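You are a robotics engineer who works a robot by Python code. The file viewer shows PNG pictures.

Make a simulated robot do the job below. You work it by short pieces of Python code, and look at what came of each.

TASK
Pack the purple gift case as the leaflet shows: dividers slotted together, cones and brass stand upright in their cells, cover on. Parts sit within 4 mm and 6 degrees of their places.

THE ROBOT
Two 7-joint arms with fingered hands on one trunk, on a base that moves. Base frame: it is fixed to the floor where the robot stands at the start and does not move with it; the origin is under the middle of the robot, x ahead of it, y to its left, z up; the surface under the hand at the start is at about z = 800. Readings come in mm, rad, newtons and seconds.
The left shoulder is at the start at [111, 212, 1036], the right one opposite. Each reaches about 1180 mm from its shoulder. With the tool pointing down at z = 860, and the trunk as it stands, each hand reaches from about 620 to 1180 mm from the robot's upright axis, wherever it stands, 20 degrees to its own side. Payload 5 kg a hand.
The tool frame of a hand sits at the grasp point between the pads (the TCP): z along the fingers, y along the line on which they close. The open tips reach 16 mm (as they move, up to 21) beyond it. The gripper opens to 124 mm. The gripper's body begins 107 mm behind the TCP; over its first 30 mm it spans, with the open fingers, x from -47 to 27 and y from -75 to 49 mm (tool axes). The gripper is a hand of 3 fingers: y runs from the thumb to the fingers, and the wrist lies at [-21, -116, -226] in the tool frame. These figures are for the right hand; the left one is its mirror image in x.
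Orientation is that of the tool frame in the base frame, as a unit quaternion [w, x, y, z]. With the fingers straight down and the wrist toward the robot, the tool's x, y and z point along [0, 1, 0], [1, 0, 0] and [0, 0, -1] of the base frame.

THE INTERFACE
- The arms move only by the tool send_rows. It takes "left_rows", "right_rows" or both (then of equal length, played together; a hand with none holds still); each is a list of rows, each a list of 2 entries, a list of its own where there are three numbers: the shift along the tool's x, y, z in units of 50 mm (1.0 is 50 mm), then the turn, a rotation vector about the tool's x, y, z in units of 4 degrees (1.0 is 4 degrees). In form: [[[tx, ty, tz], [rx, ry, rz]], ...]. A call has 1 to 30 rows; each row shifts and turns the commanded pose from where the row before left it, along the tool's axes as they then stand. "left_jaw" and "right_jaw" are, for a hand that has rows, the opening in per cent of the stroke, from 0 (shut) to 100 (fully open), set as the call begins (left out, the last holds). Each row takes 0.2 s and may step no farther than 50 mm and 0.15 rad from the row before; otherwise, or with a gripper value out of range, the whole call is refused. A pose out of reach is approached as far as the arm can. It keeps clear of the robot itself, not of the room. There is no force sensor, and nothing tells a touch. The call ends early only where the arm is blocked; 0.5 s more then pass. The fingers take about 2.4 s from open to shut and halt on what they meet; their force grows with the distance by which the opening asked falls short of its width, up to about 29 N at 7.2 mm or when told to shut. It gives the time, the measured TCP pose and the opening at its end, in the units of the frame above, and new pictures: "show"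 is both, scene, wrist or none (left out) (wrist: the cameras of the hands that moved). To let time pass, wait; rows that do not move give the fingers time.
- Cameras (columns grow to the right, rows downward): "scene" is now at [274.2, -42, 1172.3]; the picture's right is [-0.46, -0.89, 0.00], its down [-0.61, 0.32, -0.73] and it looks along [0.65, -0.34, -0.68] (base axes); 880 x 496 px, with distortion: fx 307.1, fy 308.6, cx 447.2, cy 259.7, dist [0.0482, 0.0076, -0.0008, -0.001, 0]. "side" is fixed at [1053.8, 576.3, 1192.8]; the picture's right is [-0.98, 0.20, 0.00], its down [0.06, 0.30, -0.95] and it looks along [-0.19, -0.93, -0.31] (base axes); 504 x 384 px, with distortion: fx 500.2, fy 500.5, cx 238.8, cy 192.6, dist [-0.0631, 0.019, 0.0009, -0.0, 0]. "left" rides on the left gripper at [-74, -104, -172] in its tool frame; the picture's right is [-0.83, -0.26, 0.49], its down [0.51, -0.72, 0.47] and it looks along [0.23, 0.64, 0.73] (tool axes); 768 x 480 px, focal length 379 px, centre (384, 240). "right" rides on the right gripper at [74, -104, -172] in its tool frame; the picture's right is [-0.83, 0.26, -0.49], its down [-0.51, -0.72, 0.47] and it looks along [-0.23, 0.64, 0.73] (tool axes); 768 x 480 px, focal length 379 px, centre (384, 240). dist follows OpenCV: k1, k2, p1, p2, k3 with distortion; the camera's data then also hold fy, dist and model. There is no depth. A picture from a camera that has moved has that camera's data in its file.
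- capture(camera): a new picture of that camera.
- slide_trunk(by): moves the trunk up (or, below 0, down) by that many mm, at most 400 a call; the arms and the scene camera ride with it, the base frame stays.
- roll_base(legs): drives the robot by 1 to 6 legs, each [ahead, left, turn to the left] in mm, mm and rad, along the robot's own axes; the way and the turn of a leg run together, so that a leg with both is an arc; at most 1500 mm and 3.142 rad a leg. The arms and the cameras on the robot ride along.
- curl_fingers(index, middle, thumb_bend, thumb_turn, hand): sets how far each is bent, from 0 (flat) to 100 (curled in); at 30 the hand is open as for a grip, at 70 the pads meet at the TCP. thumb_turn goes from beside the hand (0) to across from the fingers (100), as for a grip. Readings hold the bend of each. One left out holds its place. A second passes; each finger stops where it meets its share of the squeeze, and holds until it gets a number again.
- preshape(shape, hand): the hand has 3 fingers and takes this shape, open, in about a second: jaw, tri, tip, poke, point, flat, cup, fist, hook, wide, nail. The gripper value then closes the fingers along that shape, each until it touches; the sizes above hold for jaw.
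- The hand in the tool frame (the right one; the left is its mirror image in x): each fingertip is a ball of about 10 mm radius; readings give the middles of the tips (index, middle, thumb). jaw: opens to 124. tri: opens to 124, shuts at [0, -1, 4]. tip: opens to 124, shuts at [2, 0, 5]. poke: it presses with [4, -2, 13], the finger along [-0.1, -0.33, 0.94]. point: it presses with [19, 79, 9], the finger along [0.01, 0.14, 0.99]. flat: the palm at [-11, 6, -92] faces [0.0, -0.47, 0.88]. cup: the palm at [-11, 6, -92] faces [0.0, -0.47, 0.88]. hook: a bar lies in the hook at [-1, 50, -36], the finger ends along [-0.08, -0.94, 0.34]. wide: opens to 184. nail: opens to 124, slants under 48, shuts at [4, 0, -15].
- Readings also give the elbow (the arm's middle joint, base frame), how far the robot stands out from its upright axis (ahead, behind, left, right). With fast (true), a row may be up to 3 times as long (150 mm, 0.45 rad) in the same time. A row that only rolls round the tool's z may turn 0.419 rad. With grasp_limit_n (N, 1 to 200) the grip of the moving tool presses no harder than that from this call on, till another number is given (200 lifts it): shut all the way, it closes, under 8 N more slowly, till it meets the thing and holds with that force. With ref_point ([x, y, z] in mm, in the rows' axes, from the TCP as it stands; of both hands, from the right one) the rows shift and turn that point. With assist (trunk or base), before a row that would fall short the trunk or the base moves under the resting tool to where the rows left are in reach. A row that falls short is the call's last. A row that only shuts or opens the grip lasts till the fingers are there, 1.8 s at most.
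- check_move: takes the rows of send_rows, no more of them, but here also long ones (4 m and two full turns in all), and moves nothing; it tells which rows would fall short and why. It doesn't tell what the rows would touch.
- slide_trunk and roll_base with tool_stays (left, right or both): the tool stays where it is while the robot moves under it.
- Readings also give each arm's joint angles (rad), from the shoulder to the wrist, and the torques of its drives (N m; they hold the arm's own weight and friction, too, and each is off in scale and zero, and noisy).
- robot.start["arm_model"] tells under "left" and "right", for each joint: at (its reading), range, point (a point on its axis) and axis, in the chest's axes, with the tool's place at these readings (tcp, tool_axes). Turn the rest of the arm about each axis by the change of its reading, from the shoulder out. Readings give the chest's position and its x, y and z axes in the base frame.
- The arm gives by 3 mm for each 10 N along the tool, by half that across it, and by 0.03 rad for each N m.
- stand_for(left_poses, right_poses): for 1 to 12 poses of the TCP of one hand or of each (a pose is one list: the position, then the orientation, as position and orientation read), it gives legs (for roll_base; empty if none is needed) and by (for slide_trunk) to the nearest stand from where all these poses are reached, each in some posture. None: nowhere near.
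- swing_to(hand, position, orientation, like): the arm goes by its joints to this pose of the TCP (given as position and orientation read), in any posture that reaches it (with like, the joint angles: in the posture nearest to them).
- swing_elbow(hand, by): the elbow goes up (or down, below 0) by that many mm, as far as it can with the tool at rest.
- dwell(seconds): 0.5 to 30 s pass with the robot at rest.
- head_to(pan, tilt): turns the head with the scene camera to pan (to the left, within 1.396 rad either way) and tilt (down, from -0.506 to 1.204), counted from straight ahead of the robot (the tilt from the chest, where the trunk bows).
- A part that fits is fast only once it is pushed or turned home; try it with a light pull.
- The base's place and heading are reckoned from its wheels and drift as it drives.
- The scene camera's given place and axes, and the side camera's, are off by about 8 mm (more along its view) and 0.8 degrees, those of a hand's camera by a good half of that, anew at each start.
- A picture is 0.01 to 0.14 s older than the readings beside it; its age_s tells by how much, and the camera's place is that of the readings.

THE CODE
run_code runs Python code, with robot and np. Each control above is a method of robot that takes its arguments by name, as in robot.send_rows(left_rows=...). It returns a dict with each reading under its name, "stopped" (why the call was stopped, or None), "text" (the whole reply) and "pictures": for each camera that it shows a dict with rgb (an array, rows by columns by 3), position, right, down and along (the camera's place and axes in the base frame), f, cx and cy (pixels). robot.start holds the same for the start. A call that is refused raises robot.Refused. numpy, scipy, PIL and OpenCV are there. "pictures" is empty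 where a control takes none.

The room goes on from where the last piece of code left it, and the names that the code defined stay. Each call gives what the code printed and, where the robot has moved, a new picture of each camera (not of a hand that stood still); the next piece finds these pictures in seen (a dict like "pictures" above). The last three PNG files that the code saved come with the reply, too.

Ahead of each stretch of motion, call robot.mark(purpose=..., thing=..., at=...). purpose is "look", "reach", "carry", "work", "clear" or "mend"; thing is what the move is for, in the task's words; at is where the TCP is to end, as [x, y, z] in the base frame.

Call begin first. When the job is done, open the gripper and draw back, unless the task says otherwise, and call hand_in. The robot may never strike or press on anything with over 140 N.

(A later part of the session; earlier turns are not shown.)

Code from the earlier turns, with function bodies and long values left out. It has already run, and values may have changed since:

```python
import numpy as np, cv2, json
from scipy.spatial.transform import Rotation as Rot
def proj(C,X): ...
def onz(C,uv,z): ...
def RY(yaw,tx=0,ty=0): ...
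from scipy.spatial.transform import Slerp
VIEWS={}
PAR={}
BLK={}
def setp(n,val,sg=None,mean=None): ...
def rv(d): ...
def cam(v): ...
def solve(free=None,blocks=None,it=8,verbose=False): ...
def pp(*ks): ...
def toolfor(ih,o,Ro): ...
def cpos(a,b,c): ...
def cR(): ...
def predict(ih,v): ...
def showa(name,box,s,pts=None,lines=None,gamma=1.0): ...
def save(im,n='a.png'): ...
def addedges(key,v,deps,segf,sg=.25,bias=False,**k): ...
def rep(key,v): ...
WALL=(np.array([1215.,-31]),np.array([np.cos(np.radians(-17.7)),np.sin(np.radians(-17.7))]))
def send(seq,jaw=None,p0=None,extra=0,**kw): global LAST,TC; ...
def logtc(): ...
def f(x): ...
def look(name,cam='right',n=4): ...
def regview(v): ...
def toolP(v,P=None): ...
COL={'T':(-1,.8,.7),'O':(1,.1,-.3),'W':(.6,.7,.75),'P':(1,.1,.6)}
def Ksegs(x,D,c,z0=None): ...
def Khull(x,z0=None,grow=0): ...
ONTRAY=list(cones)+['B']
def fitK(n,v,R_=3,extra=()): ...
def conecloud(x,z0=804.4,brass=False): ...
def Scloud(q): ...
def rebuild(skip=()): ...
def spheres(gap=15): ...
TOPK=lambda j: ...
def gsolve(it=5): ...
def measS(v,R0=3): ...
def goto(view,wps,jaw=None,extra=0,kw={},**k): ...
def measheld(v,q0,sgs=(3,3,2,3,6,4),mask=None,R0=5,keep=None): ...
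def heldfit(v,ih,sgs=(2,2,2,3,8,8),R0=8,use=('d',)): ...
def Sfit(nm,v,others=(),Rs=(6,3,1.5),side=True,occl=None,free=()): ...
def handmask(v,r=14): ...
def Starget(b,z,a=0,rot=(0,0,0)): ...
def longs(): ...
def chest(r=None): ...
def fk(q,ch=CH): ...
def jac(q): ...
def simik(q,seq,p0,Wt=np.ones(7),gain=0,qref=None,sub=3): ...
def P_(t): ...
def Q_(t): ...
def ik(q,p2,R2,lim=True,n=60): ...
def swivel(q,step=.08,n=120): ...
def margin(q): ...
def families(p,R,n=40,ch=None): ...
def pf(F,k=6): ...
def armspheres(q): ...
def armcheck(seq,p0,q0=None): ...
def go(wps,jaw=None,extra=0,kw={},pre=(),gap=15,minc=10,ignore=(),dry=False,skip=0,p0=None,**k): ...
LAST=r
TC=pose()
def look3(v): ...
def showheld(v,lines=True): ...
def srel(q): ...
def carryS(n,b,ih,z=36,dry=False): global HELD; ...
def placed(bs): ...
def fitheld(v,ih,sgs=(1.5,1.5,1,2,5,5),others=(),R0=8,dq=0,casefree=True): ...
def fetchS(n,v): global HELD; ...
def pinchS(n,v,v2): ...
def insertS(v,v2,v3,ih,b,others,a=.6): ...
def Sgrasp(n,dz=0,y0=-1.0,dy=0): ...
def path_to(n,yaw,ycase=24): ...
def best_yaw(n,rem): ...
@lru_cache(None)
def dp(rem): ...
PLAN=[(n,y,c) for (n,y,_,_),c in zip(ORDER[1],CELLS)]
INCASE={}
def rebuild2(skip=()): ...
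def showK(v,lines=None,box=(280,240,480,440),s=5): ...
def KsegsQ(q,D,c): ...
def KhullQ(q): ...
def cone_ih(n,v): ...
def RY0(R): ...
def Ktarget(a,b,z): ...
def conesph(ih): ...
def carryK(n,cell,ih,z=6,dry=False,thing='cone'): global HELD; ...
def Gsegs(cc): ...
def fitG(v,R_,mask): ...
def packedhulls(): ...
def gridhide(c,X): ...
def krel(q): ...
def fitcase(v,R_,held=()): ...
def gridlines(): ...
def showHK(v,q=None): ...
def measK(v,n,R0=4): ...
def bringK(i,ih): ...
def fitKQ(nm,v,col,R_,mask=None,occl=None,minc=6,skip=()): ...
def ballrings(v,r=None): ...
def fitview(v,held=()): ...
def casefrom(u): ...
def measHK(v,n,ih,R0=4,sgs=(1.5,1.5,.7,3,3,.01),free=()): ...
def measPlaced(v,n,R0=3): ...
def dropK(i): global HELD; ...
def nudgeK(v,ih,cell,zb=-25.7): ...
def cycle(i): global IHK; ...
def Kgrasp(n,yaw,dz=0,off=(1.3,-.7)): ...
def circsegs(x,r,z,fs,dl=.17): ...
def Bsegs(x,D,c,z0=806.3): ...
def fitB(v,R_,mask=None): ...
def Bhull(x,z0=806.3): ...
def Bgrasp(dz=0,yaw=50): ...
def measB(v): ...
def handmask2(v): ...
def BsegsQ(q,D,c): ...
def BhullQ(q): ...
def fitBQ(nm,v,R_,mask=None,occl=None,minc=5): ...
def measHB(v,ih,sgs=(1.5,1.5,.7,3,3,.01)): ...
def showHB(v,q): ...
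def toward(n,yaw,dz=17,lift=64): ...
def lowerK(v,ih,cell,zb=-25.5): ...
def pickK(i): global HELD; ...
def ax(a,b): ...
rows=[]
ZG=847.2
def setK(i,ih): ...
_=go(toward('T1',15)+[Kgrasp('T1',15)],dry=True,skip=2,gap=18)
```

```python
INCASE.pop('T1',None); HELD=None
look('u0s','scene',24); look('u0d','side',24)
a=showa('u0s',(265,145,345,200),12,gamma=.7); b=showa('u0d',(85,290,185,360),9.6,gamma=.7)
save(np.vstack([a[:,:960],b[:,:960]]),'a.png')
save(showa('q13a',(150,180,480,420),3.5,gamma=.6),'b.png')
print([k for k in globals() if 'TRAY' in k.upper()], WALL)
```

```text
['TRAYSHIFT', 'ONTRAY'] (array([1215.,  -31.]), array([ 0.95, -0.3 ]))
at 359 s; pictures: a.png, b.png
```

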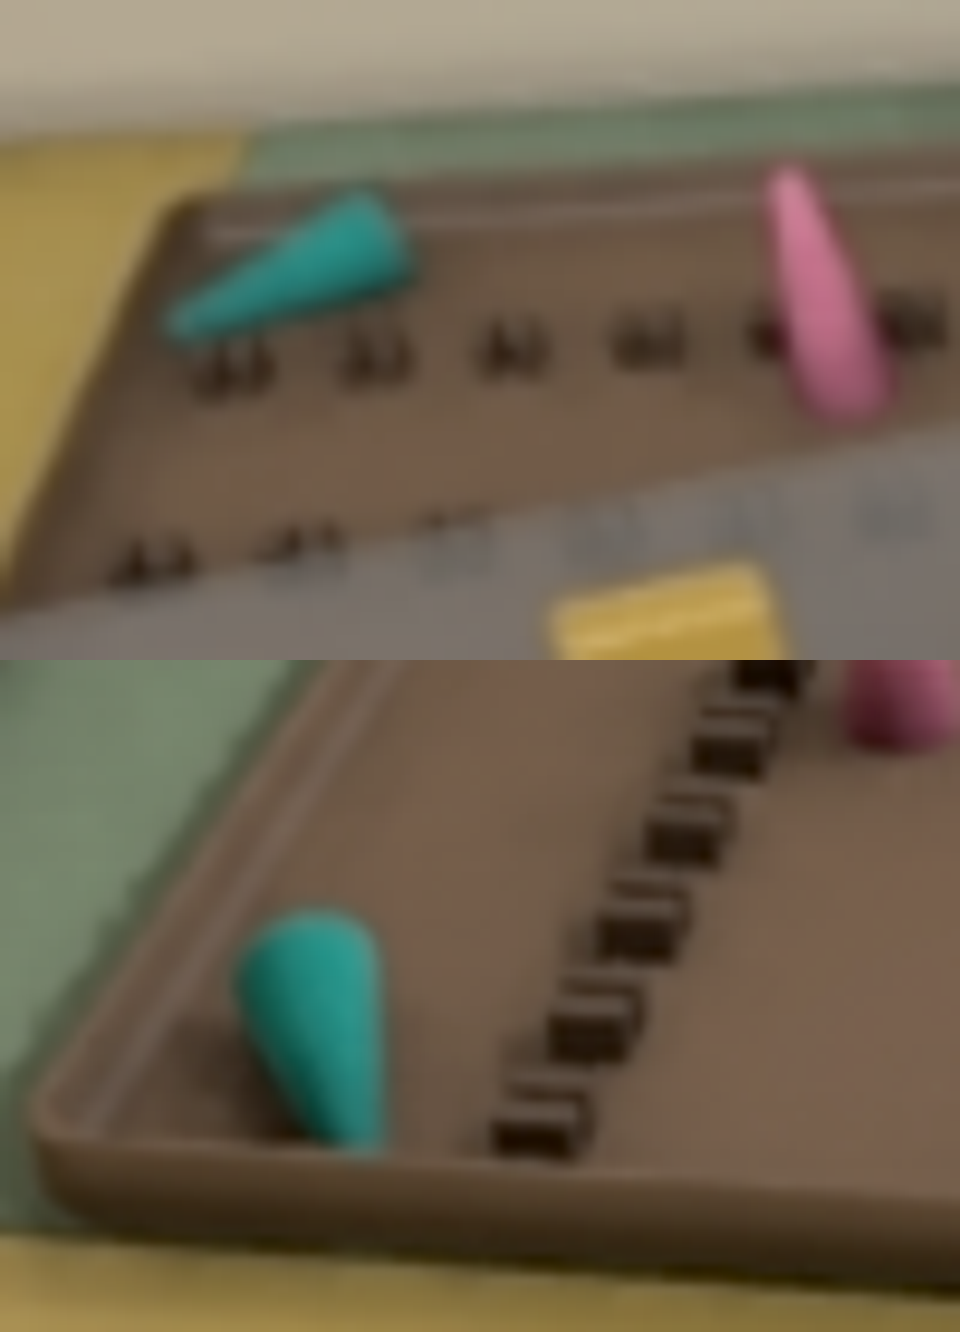

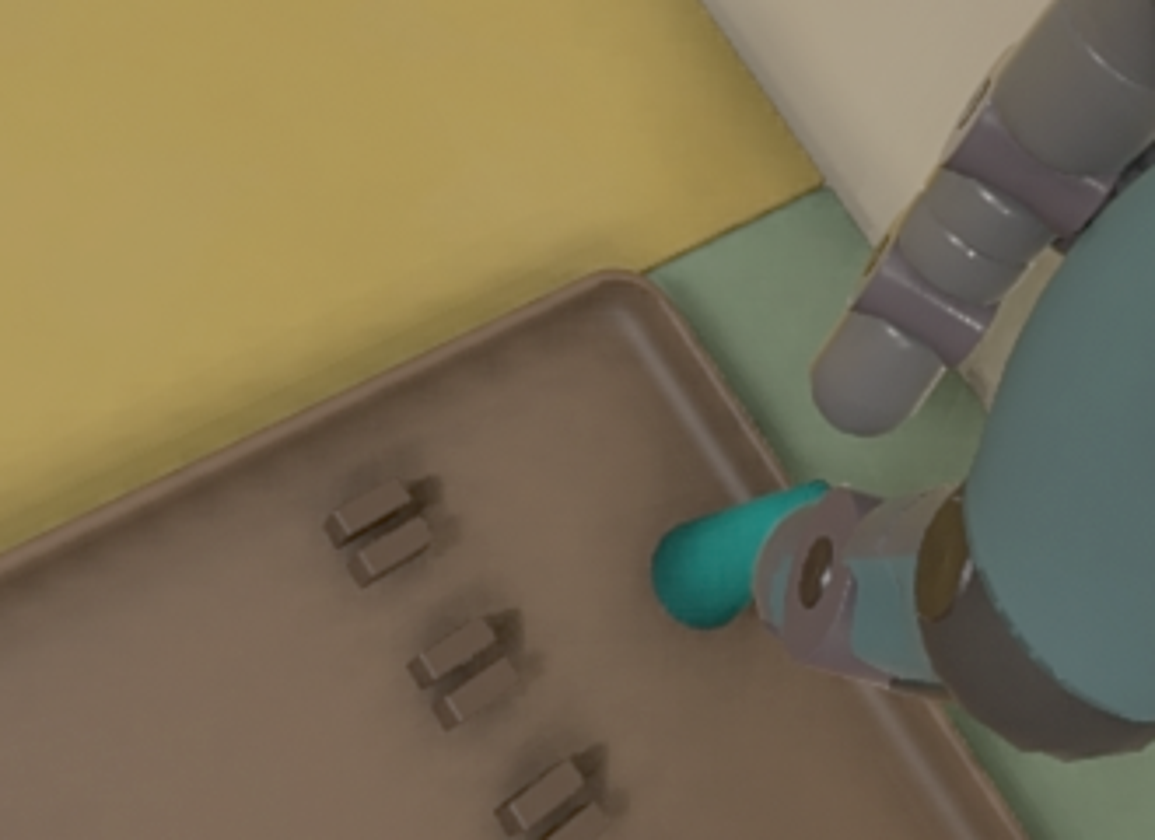

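```python
ZF=806.4; AL=np.degrees(np.arctan((10.22-3.03)/45.5))
def lyingq(x):
    R=rv([0,0,x[2]])@rv([0,90+AL,0]); return np.r_[x[0],x[1],ZF+10.22*np.cos(np.radians(AL))],R
def lyingsegs(x,D,c):
    o,R=lyingq(x); S=Ksegs(np.zeros(2),D,R.T@(c-o),z0=0.0)[:2]
    # rim of the base and of the tip: points of the outline
    out=list(S); cl=R.T@(c-o); ph=np.arctan2(cl[1],cl[0])
    for z,r,sg,fs,hl in ((0,D[2],-1,(-.9,-.3,.3,.9),2.3),(D[1],D[3],1,(0,),1.3)):
        base=ph if (cl[2]-z)*sg<0 else ph+np.pi
        for f in fs:
            f+=base; t=np.array([-np.sin(f),np.cos(f),0])*hl; m=np.array([r*np.cos(f),r*np.sin(f),z]); out.append((m-t,m+t,(np.cos(f),np.sin(f),.3*sg)))
    S=np.array(out,float); return np.stack([o+S[:,0]@R.T,o+S[:,1]@R.T,S[:,2]@R.T],1)
def lyinghull(x):
    o,R=lyingq(x); return [o+l@R.T for l in Khull(np.zeros(2),z0=0.0)]
def fitLy(v,R_,mask=None):
    C=cam(v); addedges('ly',v,['ly'],lambda P:lyingsegs(P['ly'],P['Kdim'],C['c']),R_=R_,pol=[COL['T']]*7,mask=mask,minc=6,step=1.0,bias=True)
b0=onz(cam('u0s'),np.array([265+380/12,145+240/12]),816.5); t0=onz(cam('u0s'),np.array([265+175/12,145+325/12]),809.4); print(b0,t0)
b1=onz(cam('u0d'),np.array([85+308/9.6,290+(985-660)/9.6]),816.5); t1=onz(cam('u0d'),np.array([85+360/9.6,290+(1145-660)/9.6]),809.4); print(b1,t1)
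setp('ly',[b1[0],b0[1],np.degrees(np.arctan2(t0[1]-b0[1],t1[0]-b1[0]))],(5,5,15))
for u in ('u0s','u0d'):
    for R_ in (2,1.5): fitK('P1',u,R_); solve(free=['v:'+u],blocks=lambda k:k[1]==u)
    pp('v:'+u)
for R_ in (3,2,1.5):
    for u in ('u0s','u0d'): fitLy(u,R_)
    solve(free=['ly'])
pp('ly'); rep('ly','u0s'); rep('ly','u0d')
C=cam('q13a'); f=lambda x,y,z=814: onz(C,np.array([150+x/3.5,180+y/3.5]),z)
RIMB=[f(668,310),f(770,455),f(1020,815)]; RIML=[f(20,555),f(300,418),f(570,285)]; FORK=[f(370,503,813),f(388,545,813),f(452,645,813),f(475,690,813),f(543,792,813)]
print(np.round(RIMB,1),np.round(RIML,1),np.round(FORK,1))
o,R=lyingq(PAR['ly']); n=np.array([np.cos(np.radians(-17.6)),np.sin(np.radians(-17.6)),0])
print('base to back rim',(RIMB[1]-o)@n,'tip',o+R[:,2]*45.5,'tip to left rim',(RIML[1]-o-R[:,2]*45.5)@[-n[1],n[0],0])
a=showa('u0s',(265,145,345,200),12,gamma=.7,lines=lyinghull(PAR['ly'])); b=showa('u0d',(85,290,185,360),9.6,gamma=.7,lines=lyinghull(PAR['ly'])+[RIMB,RIML],pts=FORK)
save(np.vstack([a[:,:960],b[:,:960]]),'a.png')
```

```text
[1097.27  -48.58  816.5 ] [1091.92   -5.54  809.4 ]
[1103.86  -44.43  816.5 ] [1096.63  -13.14  809.4 ]
v:u0s [-0.18 -0.12  0.21 -0.04 -0.06 -0.07] ± [0.99 0.94 0.96 0.18 0.07 0.1 ]
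v:u0d [-0.  0. -0.  0.  0. -0.] ± [0.01 0.01 0.01 0.   0.   0.  ]
ly [1104.85  -51.42  100.59] ± [0.18 0.25 0.47]
ly u0s 0:-0.86(15) 1:-0.11(16) 2:0.13(1) 3:0.16(1) 4:0.14(2) 5:-0.33(1) 6:0.55(1)
ly u0d 0:0.05(14) 1:-0.12(19) 2:-1.54(2) 3:-1.58(3) 4:-1.56(3) 5:-1.58(2)
[[1141.2  -24.4  814. ]
 [1131.8  -58.3  814. ]
 [1109.4 -137.2  814. ]] [[1033.9   22.   814. ]
 [1075.6    9.4  814. ]
 [1130.1   -6.9  814. ]] [[1073.1   -8.6  813. ]
 [1069.9  -15.5  813. ]
 [1064.5  -34.2  813. ]
 [1061.6  -41.7  813. ]
 [1056.7  -60.3  813. ]]
base to back rim 27.808738710807887 tip [1096.59   -7.25  809.39] tip to left rim 9.503505354284348
at 359 s; pictures: a.png
```

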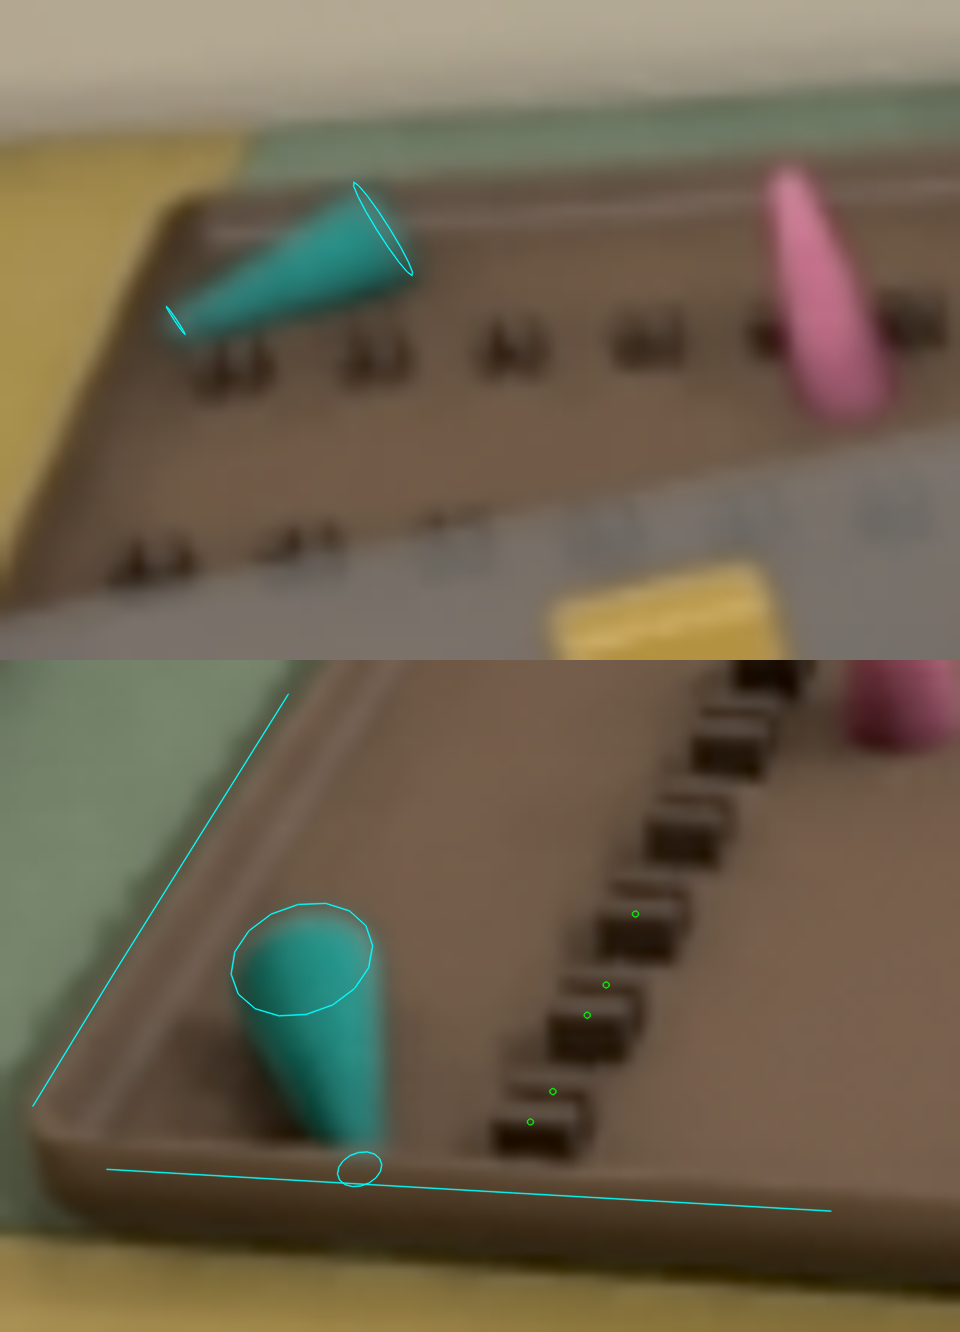

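```python
def Kgrasp(n,yaw,dz=0,off=(.7,-.7)):
    R=RY(yaw); return np.r_[PAR['k'+n][:2],ZG+dz]-R[:,0]*off[0]-R[:,1]*off[1],R
ZG=847.6
def tipdist(): t=np.array(LAST['right_fingertips']); return t[0,1]-t[2,1]
def pinchK(n,yaw,v):
    """from the hover: down, check, close, check"""
    e0=np.array([.7,-.7,ZG-852.1])
    goto(v+'a',[Kgrasp(n,yaw)],jaw=15,v=12,acc=8)
    e=measK(v+'g',n); d=e-e0
    if not np.abs(d).max()<4: save(showK(v+'g'),'a.png'); raise AssertionError(e)
    if d[0]>.9 or d[0]<-1.3 or abs(d[1])>1.8 or abs(d[2])>1.6: p,R=toolP(v+'g'); send([(p+R@d,R)],p0=(p,R)); measK(v+'h',n)
    r=send([TC],jaw=0,grasp_limit_n=3.5)
    e=measK(v+'b',n); save(showK(v+'b',s=4),'a.png'); print('tips apart',tipdist())
    return cone_ih(n,v+'b')
n,yaw,cell=PLAN[14]; print(n,yaw,cell); HELD=None; rebuild2(skip=(n,'T1'))
robot.mark(purpose='reach',thing='pink cone',at=[float(x) for x in Kgrasp(n,yaw)[0]])
go(toward(n,yaw),skip=2,gap=18,minc=7); logtc()
e=measK('q14a',n); save(showK('q14a',lines=lyinghull(PAR['ly']),box=(200,100,520,420),s=3.2),'a.png')
```

```text
P1 0 (-40, -80, 'P')
rows 22 {'leaflet': 76, 'case': 43, 'cover': 49, 'packed': 30, 'wall': 96} 
 arm {'near': 'leaflet', 'clear': 85, 'margin': 0.34, 'err': 0.0, 'dq': 0.14, 'elbow_z': 1019, 'q': array([ 2.29,  0.51, -1.54,  1.24,  1.14, -1.17,  0.81])}
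t 364.2 stop None p [1012.5 -124.   864.2] rpy [0.32 0.   0.  ] gap 13.1 tips [[3.1, 16.8, 5.7], [-12.3, -4.4, -57.2], [0.6, -17.8, 4.1]] elbow [546.6, -412.6, 1059.8]
   reading-cmd [ 0.73  0.5  -0.4 ] [ 0.32  0.   -0.  ]
   q [2.293, 0.51, -1.543, 1.239, 1.147, -1.161, 0.813]
v:q14a [ 0.27 -0.25 -0.7   0.19 -0.18  0.  ] ± [0.49 0.48 0.51 0.14 0.14 0.15]
kP1 [1011.51 -123.69] ± [0.52 0.5 ]
kP1 q14a 0:-1.02(1) 1:0.38(16) 2:-0.75(4) 3:-0.06(4) 4:0.45(4) 5:0.04(4)
tip in tool [-0.05 -0.22 12.56]
at 364 s; pictures: scene, right, side, a.png
```

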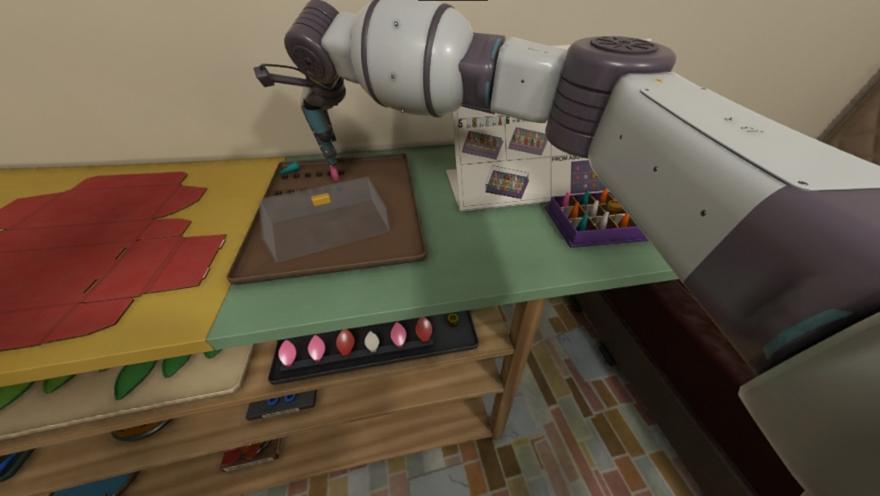

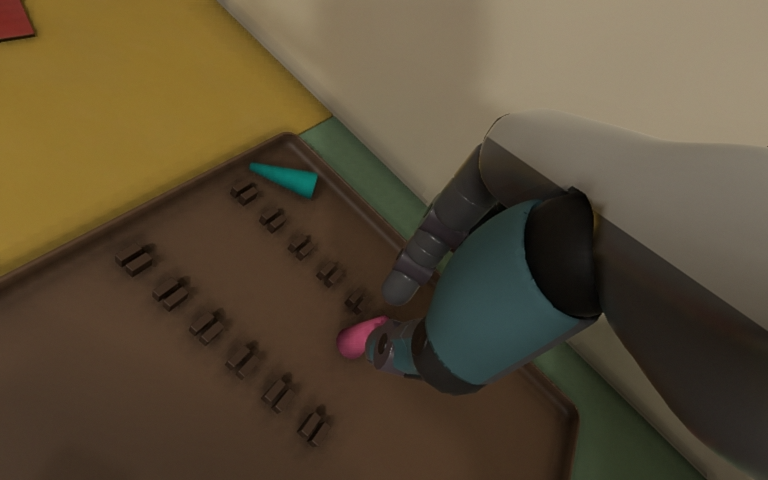

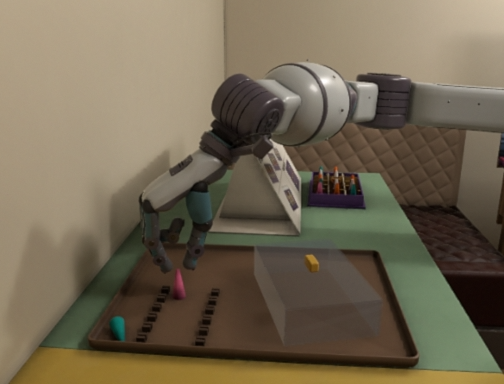

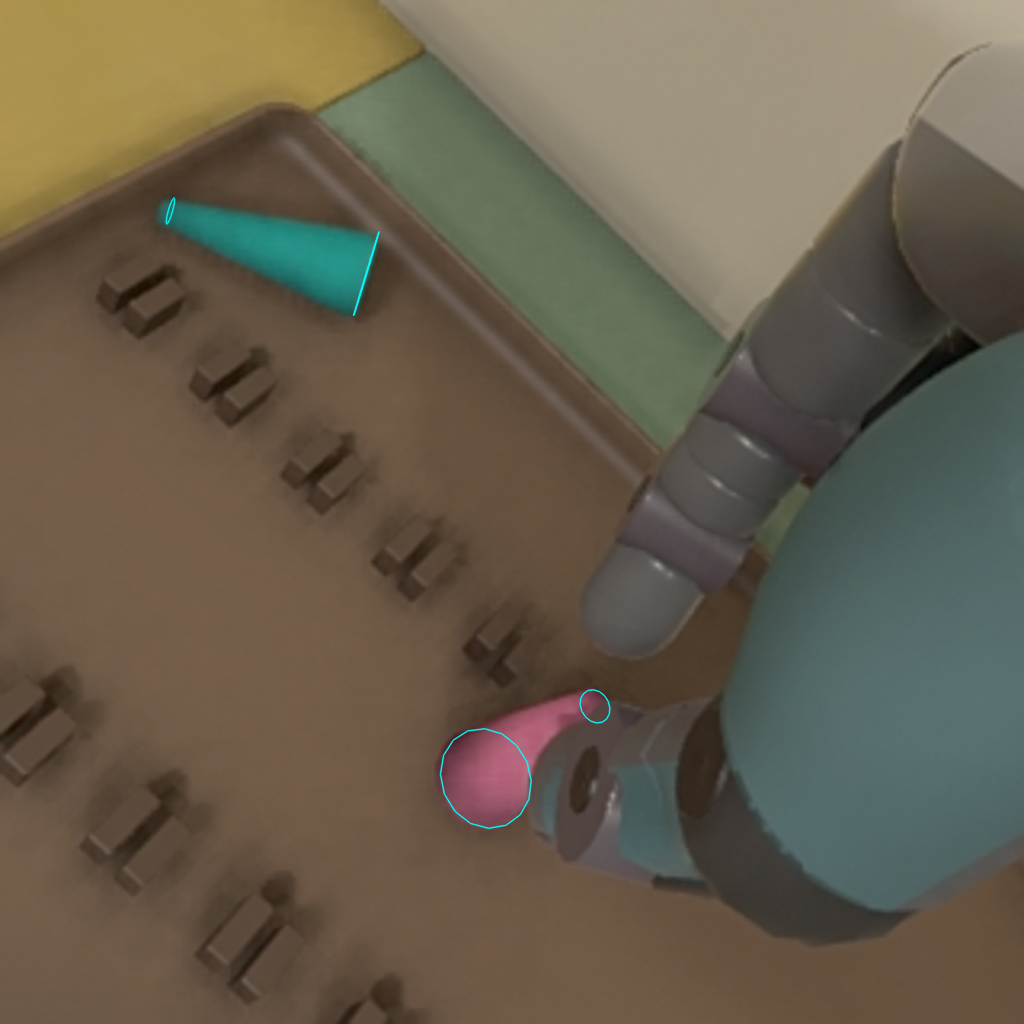

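```python
IHK=pinchK('P1',0,'q14')
assert 21<tipdist()<30
robot.mark(purpose='carry',thing='pink cone',at=[float(x) for x in toolfor(IHK,*Ktarget(-40,-80,-25.7))[0]])
send([(TC[0]+[0,0,5],TC[1]),(TC[0]+[0,0,12],TC[1])]); print(tipdist())
look('q14l'); q=predict(IHK,'q14l'); save(showa('q14l',(300,260,450,390),6,lines=KhullQ(q),gamma=.7),'b.png')
```

```text
t 365.1 stop None p [1013.1 -125.2  849.2] rpy [-0.41 -0.24  0.  ] gap 16.9 tips [[1.0, 18.7, 4.9], [-12.3, -4.4, -57.2], [0.5, -19.9, 3.7]] elbow [545.2, -412.9, 1054.0]
   reading-cmd [0.83 0.07 1.67] [ 0.08 -0.28  0.01]
v:q14g [ 1.04  0.63  0.05  0.23 -0.22 -0.01] ± [0.48 0.48 0.5  0.14 0.14 0.15]
kP1 [1010.68 -124.17] ± [0.52 0.5 ]
kP1 q14g 1:0.40(18) 2:-0.85(4) 3:0.05(5) 4:0.40(5) 5:0.05(4)
tip in tool [ 1.55 -1.52 -3.63]
t 366.2 stop None p [1013.  -125.3  848.8] rpy [-0.41 -0.08  0.  ] gap 4.0 tips [[3.5, 13.7, 4.4], [-12.1, -3.9, -59.7], [0.3, -11.4, 3.7]] elbow [545.2, -412.9, 1054.0]
   reading-cmd [ 0.73 -0.03  1.27] [ 0.08 -0.12  0.01]
v:q14b [ 0.5   0.43 -0.35  0.22 -0.2   0.01] ± [0.49 0.48 0.51 0.14 0.14 0.15]
kP1 [1011.46 -124.17] ± [0.52 0.5 ]
kP1 q14b 1:0.45(17) 2:-1.36(3) 3:-0.22(5) 4:0.40(5) 5:0.20(4)
tip in tool [ 1.88 -0.09 -4.41]
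tips apart 25.1
t 367.0 stop None p [1013.  -127.1  861.1] rpy [-0.41 -0.08  0.  ] gap 0.0 tips [[3.1, 12.2, 6.9], [-12.3, -3.9, -63.4], [-0.7, -11.4, 4.0]] elbow [546.1, -412.8, 1059.3]
   reading-cmd [ 0.73 -1.83  1.57] [ 0.08 -0.12  0.01]
23.6
at 367 s; pictures: scene, right, side, a.png, b.png
```

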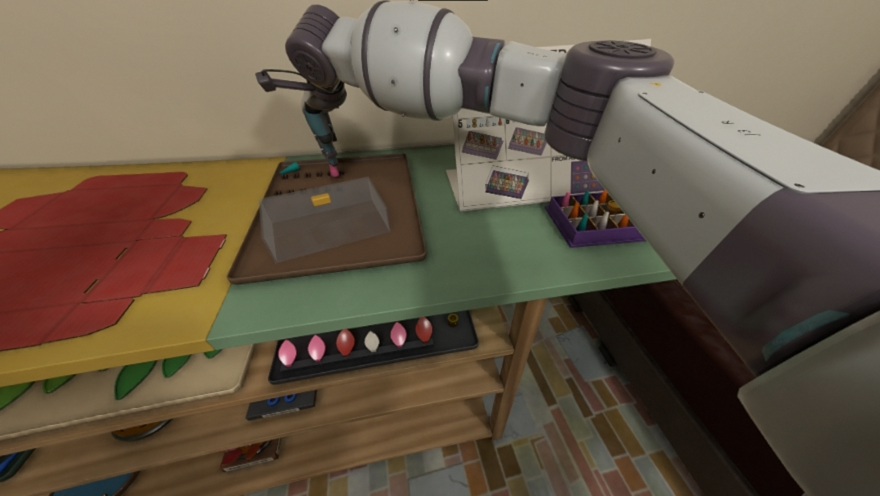

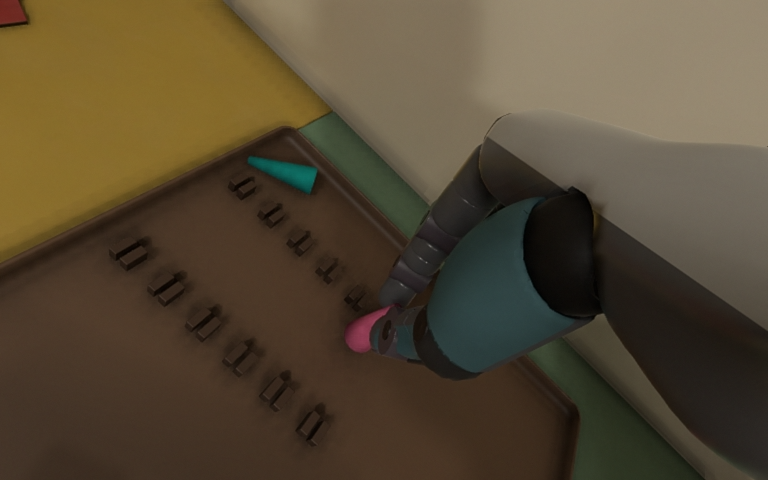

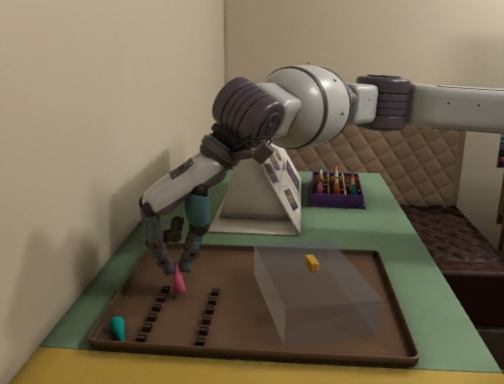

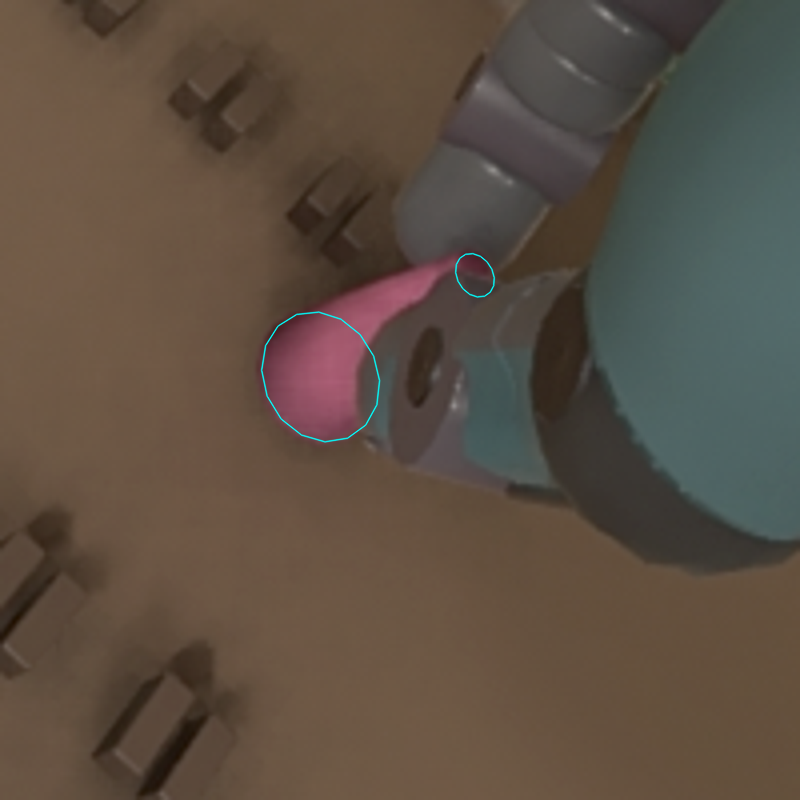

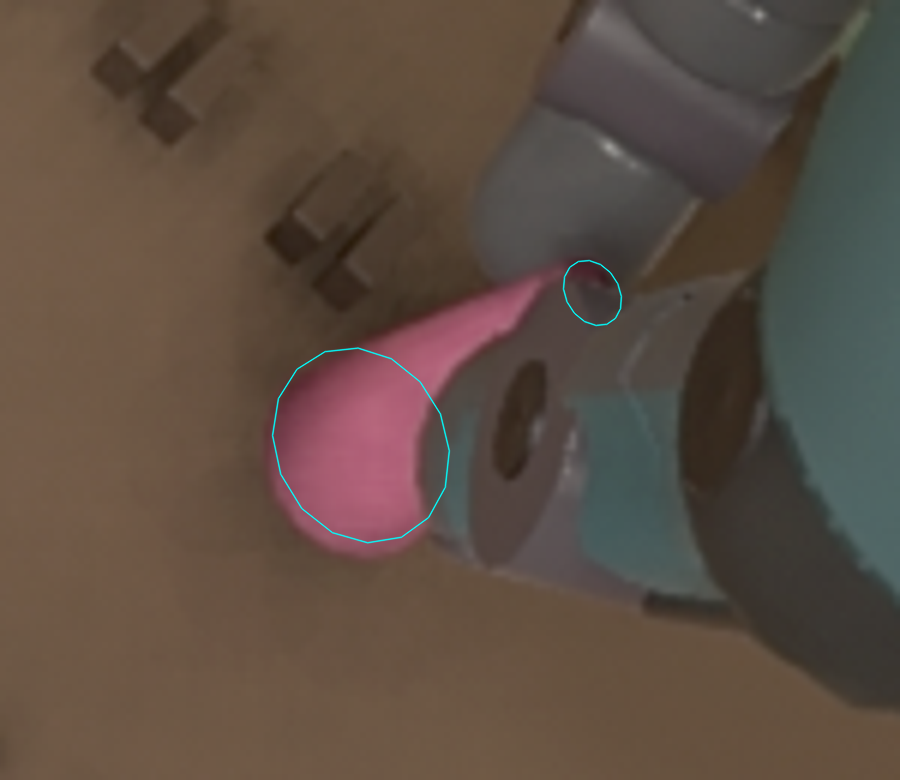

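```python
def carryK(n,cell,ih,z=6,dry=False,thing='cone'):
    global HELD
    HELD=conesph(ih)
    if n in ONTRAY: ONTRAY.remove(n)
    rebuild2(skip=('T1',))
    tp=toolfor(ih,*Ktarget(cell[0],cell[1],z)); p,R=TC
    Rm=Slerp([0,1],Rot.from_matrix([R,tp[1]]))
    wps=[(np.r_[p[:2],926.],R),(np.array([790,-222,935.]),Rm(.15).as_matrix()),(np.array([645,-355,930.]),Rm(.55).as_matrix()),(tp[0]+[0,0,44]-cR()[:,0]*12,tp[1]),tp]
    if not dry: robot.mark(purpose='carry',thing=thing,at=[float(x) for x in toolfor(ih,*Ktarget(cell[0],cell[1],-25.7))[0]])
    return go(wps,skip=0,minc=2,gap=8,dry=dry)
IHK=bringK(14,IHK); print(tipdist()); assert tipdist()>20 and ('hq14c','q14c') in BLK
setK(14,IHK)
```

```text
rows 23 {'leaflet': 74, 'case': 14, 'cover': 29, 'packed': 24, 'wall': 96} 
 arm {'near': 'leaflet', 'clear': 86, 'margin': 0.31, 'err': 0.0, 'dq': 0.15, 'elbow_z': 1014, 'q': array([ 2.41,  1.94, -1.53,  1.94,  1.86, -1.18, -0.46])}
t 372.1 stop None p [ 500.7 -642.   878.5] rpy [-0.03 -0.16 24.4 ] gap 0.2 tips [[3.1, 12.2, 6.9], [-11.5, -4.1, -64.7], [-0.3, -12.3, 4.6]] elbow [-26.2, -671.1, 1010.4]
   reading-cmd [-1.21  0.46 -0.91] [0.05 0.17 0.04]
   q [2.445, 1.943, -1.555, 1.937, 1.848, -1.196, -0.454]
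view [ 0.27  1.42 -1.42 -0.03 -0.13 -0.03] case [ 566.67 -580.02  -20.64] grid n 95 med 0.25
case q14c 0:-0.08(35) 1:0.19(52) 2:0.08(27) 3:-0.17(44) 6:0.20(113) 7:-0.04(15) 8:0.24(96) 9:0.23(11) 10:-0.20(141) 11:0.37(34)
hq14c q14c 1:0.11(40) 2:-0.14(6) 3:0.03(7) 4:0.17(7) 5:-0.67(2) 6:-0.00(4)
rel [-42.99 -79.46   1.97   3.13   2.22] in hand [ 2.31 -1.42 43.79]
24.5
t 373.4 stop None p [ 501.7 -643.9  852.2] rpy [-0.45 -2.47 24.35] gap 0.2 tips [[3.1, 12.2, 6.9], [-11.5, -4.1, -64.7], [-0.3, -12.3, 4.6]] elbow [-41.5, -664.4, 1007.8]
   reading-cmd [-0.6   0.22  0.29] [ 0.06  0.08 -0.01]
view [-0.29  1.18 -0.54 -0.33 -0.1  -0.12] case [ 566.67 -580.02  -20.64] grid n 102 med 0.33
case q14e 0:0.14(34) 1:0.08(49) 2:0.08(16) 3:-0.03(44) 6:0.19(97) 7:0.50(5) 8:0.33(79) 9:0.91(2) 10:-0.04(151) 11:-0.07(26)
down at [-40.12 -80.17 -24.62   1.2    0.99]
t 374.8 stop None p [ 501.7 -643.8  852.1] rpy [-0.45 -2.47 24.35] gap 16.7 tips [[3.7, 17.2, 4.4], [-12.9, -3.8, -57.3], [0.7, -18.2, 2.9]] elbow [-38.3, -665.6, 1005.4]
   reading-cmd [-0.6   0.32  0.19] [ 0.06  0.08 -0.01]
view [-0.12  1.14 -0.51 -0.31 -0.08 -0.09] case [ 566.67 -580.02  -20.64] grid n 102 med 0.34
case q14f 0:0.22(34) 1:0.06(49) 2:0.09(12) 3:-0.04(44) 6:0.18(98) 7:0.59(4) 8:0.33(82) 9:0.58(3) 10:-0.05(151) 11:-0.09(22)
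cP1 q14f 1:0.01(39)
cP1 q14fs 0:-0.14(12) 1:-0.55(13) 6:1.30(1)
cP1 q14fd 0:-0.50(6) 1:-1.33(3)
placed P1 [-41.57 -79.74 -26.39   0.12  -0.01]
at 375 s; pictures: scene, right, side, b.png, c.png
```

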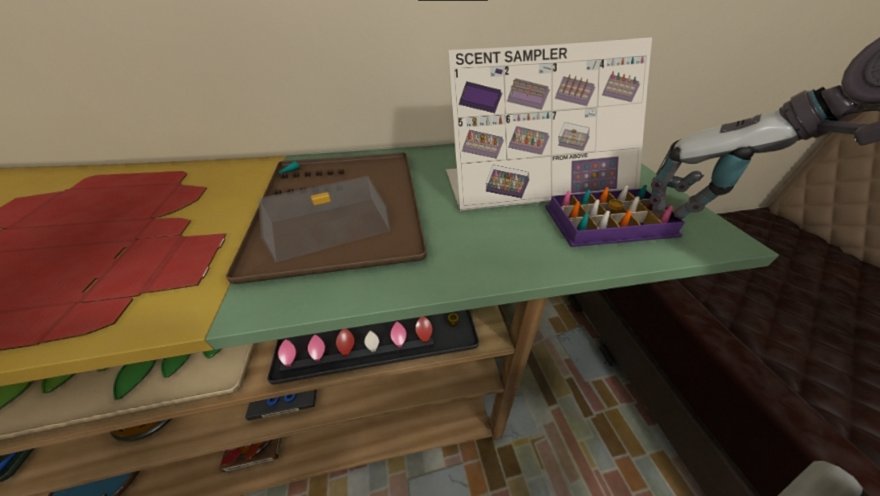

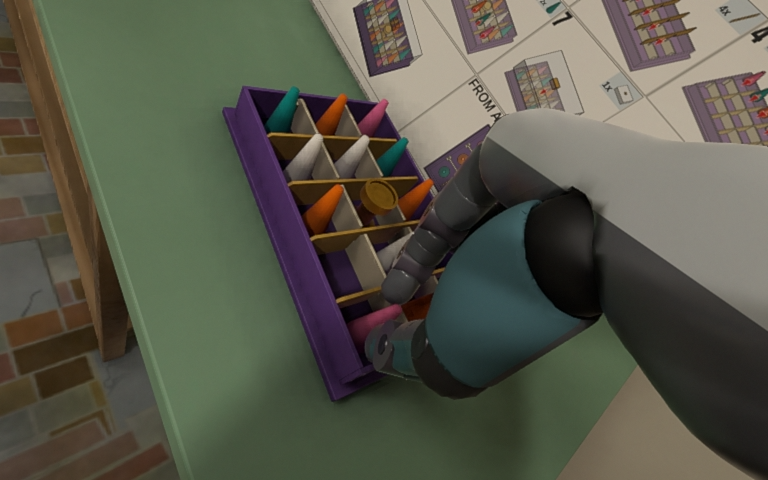

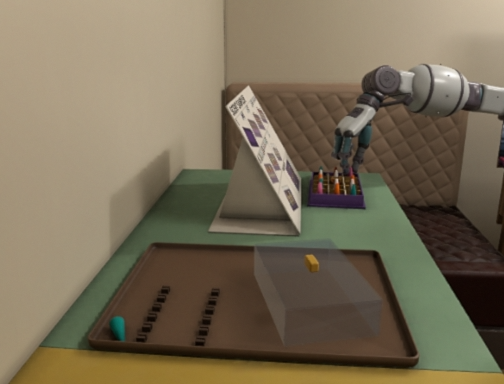

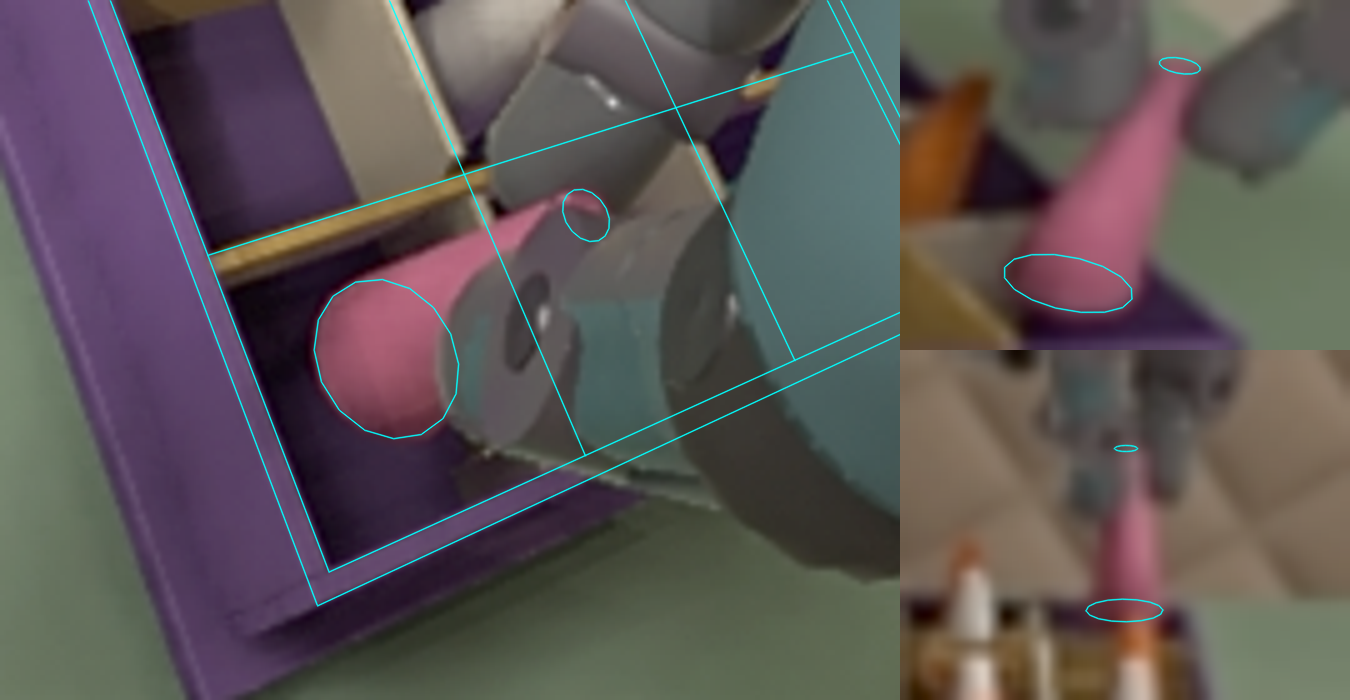

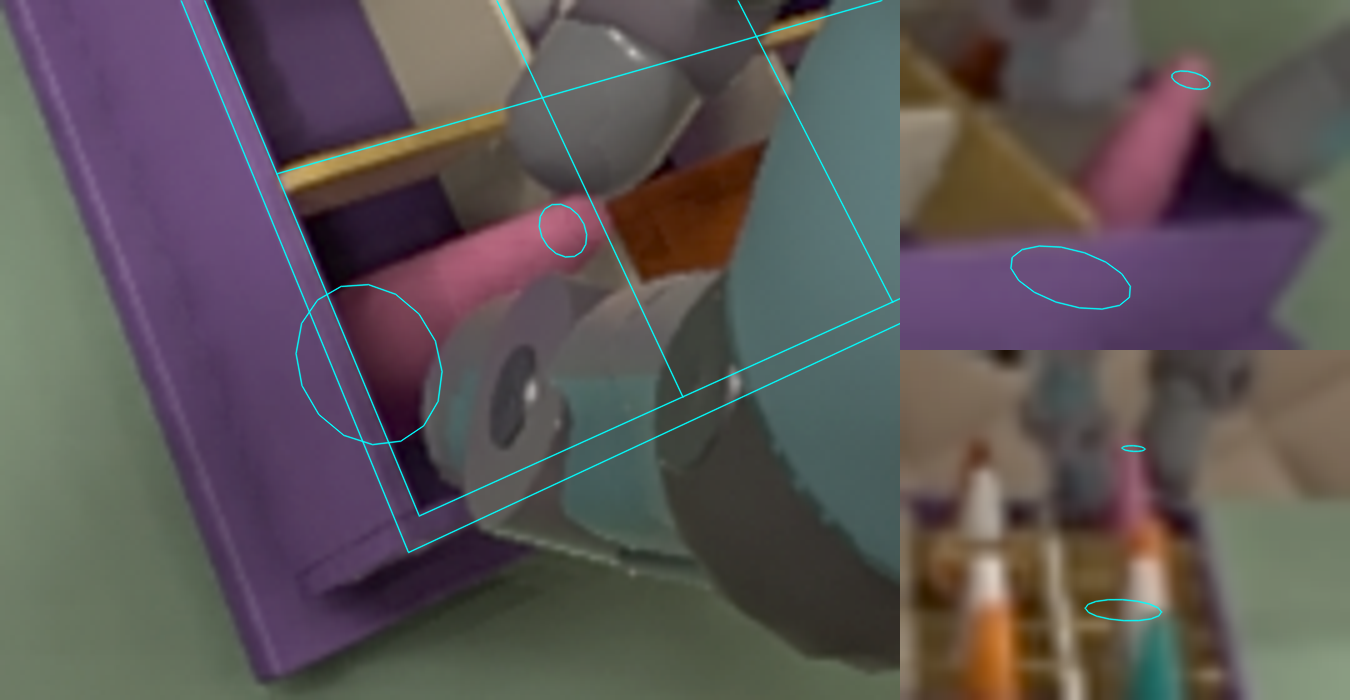

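```python
ONTRAY[:]=[]; rebuild2()
def fitLy(v,R_,mask=None,skip=(6,)):
    C=cam(v); addedges('ly',v,['ly'],lambda P:lyingsegs(P['ly'],P['Kdim'],C['c']),R_=R_,pol=[None if i in skip else COL['T'] for i in range(7)],mask=mask,minc=6,step=1.0,bias=True)
setp('ly',PAR['ly'],(3,3,5))
for R_ in (2.5,1.5):
    for u in ('q14a','q14g','q14b'): fitLy(u,R_)
    solve(free=['ly'],blocks=lambda k:k[1].startswith('q14'))
pp('ly'); rep('ly','q14g')
BC=np.array([1.3,-.7,4.2])   # middle between the fingertip balls, tool frame
def leanR(yaw,lean): return RY(yaw)@rv([0,-lean,0]) if False else RY(yaw)@rv([0,lean,0])
for s in (30,-30): print(s,np.round(leanR(0,s)[:,2],2))
def Lgrasp(lean,s=13,up=2.6,back=0):
    o,R=lyingq(PAR['ly']); X=o+R[:,2]*s; X[2]=ZF+11.0; Rt=leanR(PAR['ly'][2]-90,lean)
    return X-Rt@BC+np.array([0,0,back]),Rt
q0=np.array(LAST['right_joint angles'])
for lean in (-20,-30,-35,-40,-45):
    g=Lgrasp(lean); h=Lgrasp(lean,back=22)
    wps=[(TC[0]+[0,0,64],TC[1]),(np.array([665,-345,925.]),RY(18)),(np.array([810,-190,935.]),leanR(12,lean*.3)),(h[0]+[-10,10,60],h[1]),h,g]
    print(lean,np.round(g[1][:,2],2)); seq,qq=go(wps,dry=True,skip=2,gap=26)
```

```text
ly [1103.5   -52.14  100.99] ± [0.08 0.04 0.19]
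ly q14g 0:-0.35(58) 1:0.14(58) 2:0.08(3) 3:0.21(6) 4:0.31(6) 5:-0.24(4)
30 [ 0.    0.5  -0.87]
-30 [ 0.   -0.5  -0.87]
-20 [ 0.07 -0.34 -0.94]
rows 27 {'leaflet': 76, 'case': 44, 'cover': 49, 'packed': 26, 'wall': 52} 
 arm {'near': 'cover', 'clear': 89, 'margin': 0.36, 'err': 0.0, 'dq': 0.23, 'elbow_z': 1006, 'q': array([ 2.28,  0.09, -1.65,  0.68,  1.07, -1.09,  0.43])}
-30 [ 0.1  -0.49 -0.87]
rows 27 {'leaflet': 76, 'case': 44, 'cover': 49, 'packed': 26, 'wall': 57} 
 arm {'near': 'cover', 'clear': 80, 'margin': 0.36, 'err': 0.0, 'dq': 0.24, 'elbow_z': 1006, 'q': array([ 2.28,  0.04, -1.71,  0.66,  0.96, -1.14,  0.44])}
-35 [ 0.11 -0.56 -0.82]
rows 27 {'leaflet': 75, 'case': 44, 'cover': 49, 'packed': 26, 'wall': 59} 
 arm {'near': 'cover', 'clear': 75, 'margin': 0.36, 'err': 0.0, 'dq': 0.25, 'elbow_z': 1006, 'q': array([ 2.28,  0.01, -1.75,  0.65,  0.91, -1.16,  0.44])}
-40 [ 0.12 -0.63 -0.77]
rows 27 {'leaflet': 75, 'case': 44, 'cover': 49, 'packed': 26, 'wall': 60} 
 arm {'near': 'cover', 'clear': 70, 'margin': 0.36, 'err': 0.0, 'dq': 0.26, 'elbow_z': 1006, 'q': array([ 2.28, -0.02, -1.78,  0.63,  0.86, -1.18,  0.44])}
-45 [ 0.13 -0.69 -0.71]
rows 27 {'leaflet': 75, 'case': 44, 'cover': 49, 'packed': 27, 'wall': 60} 
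 arm {'near': 'cover', 'clear': 64, 'margin': 0.35, 'err': 0.0, 'dq': 0.26, 'elbow_z': 1006, 'q': array([ 2.27, -0.05, -1.81,  0.6 ,  0.82, -1.2 ,  0.43])}
at 375 s; pictures: none, as the robot has not moved
```

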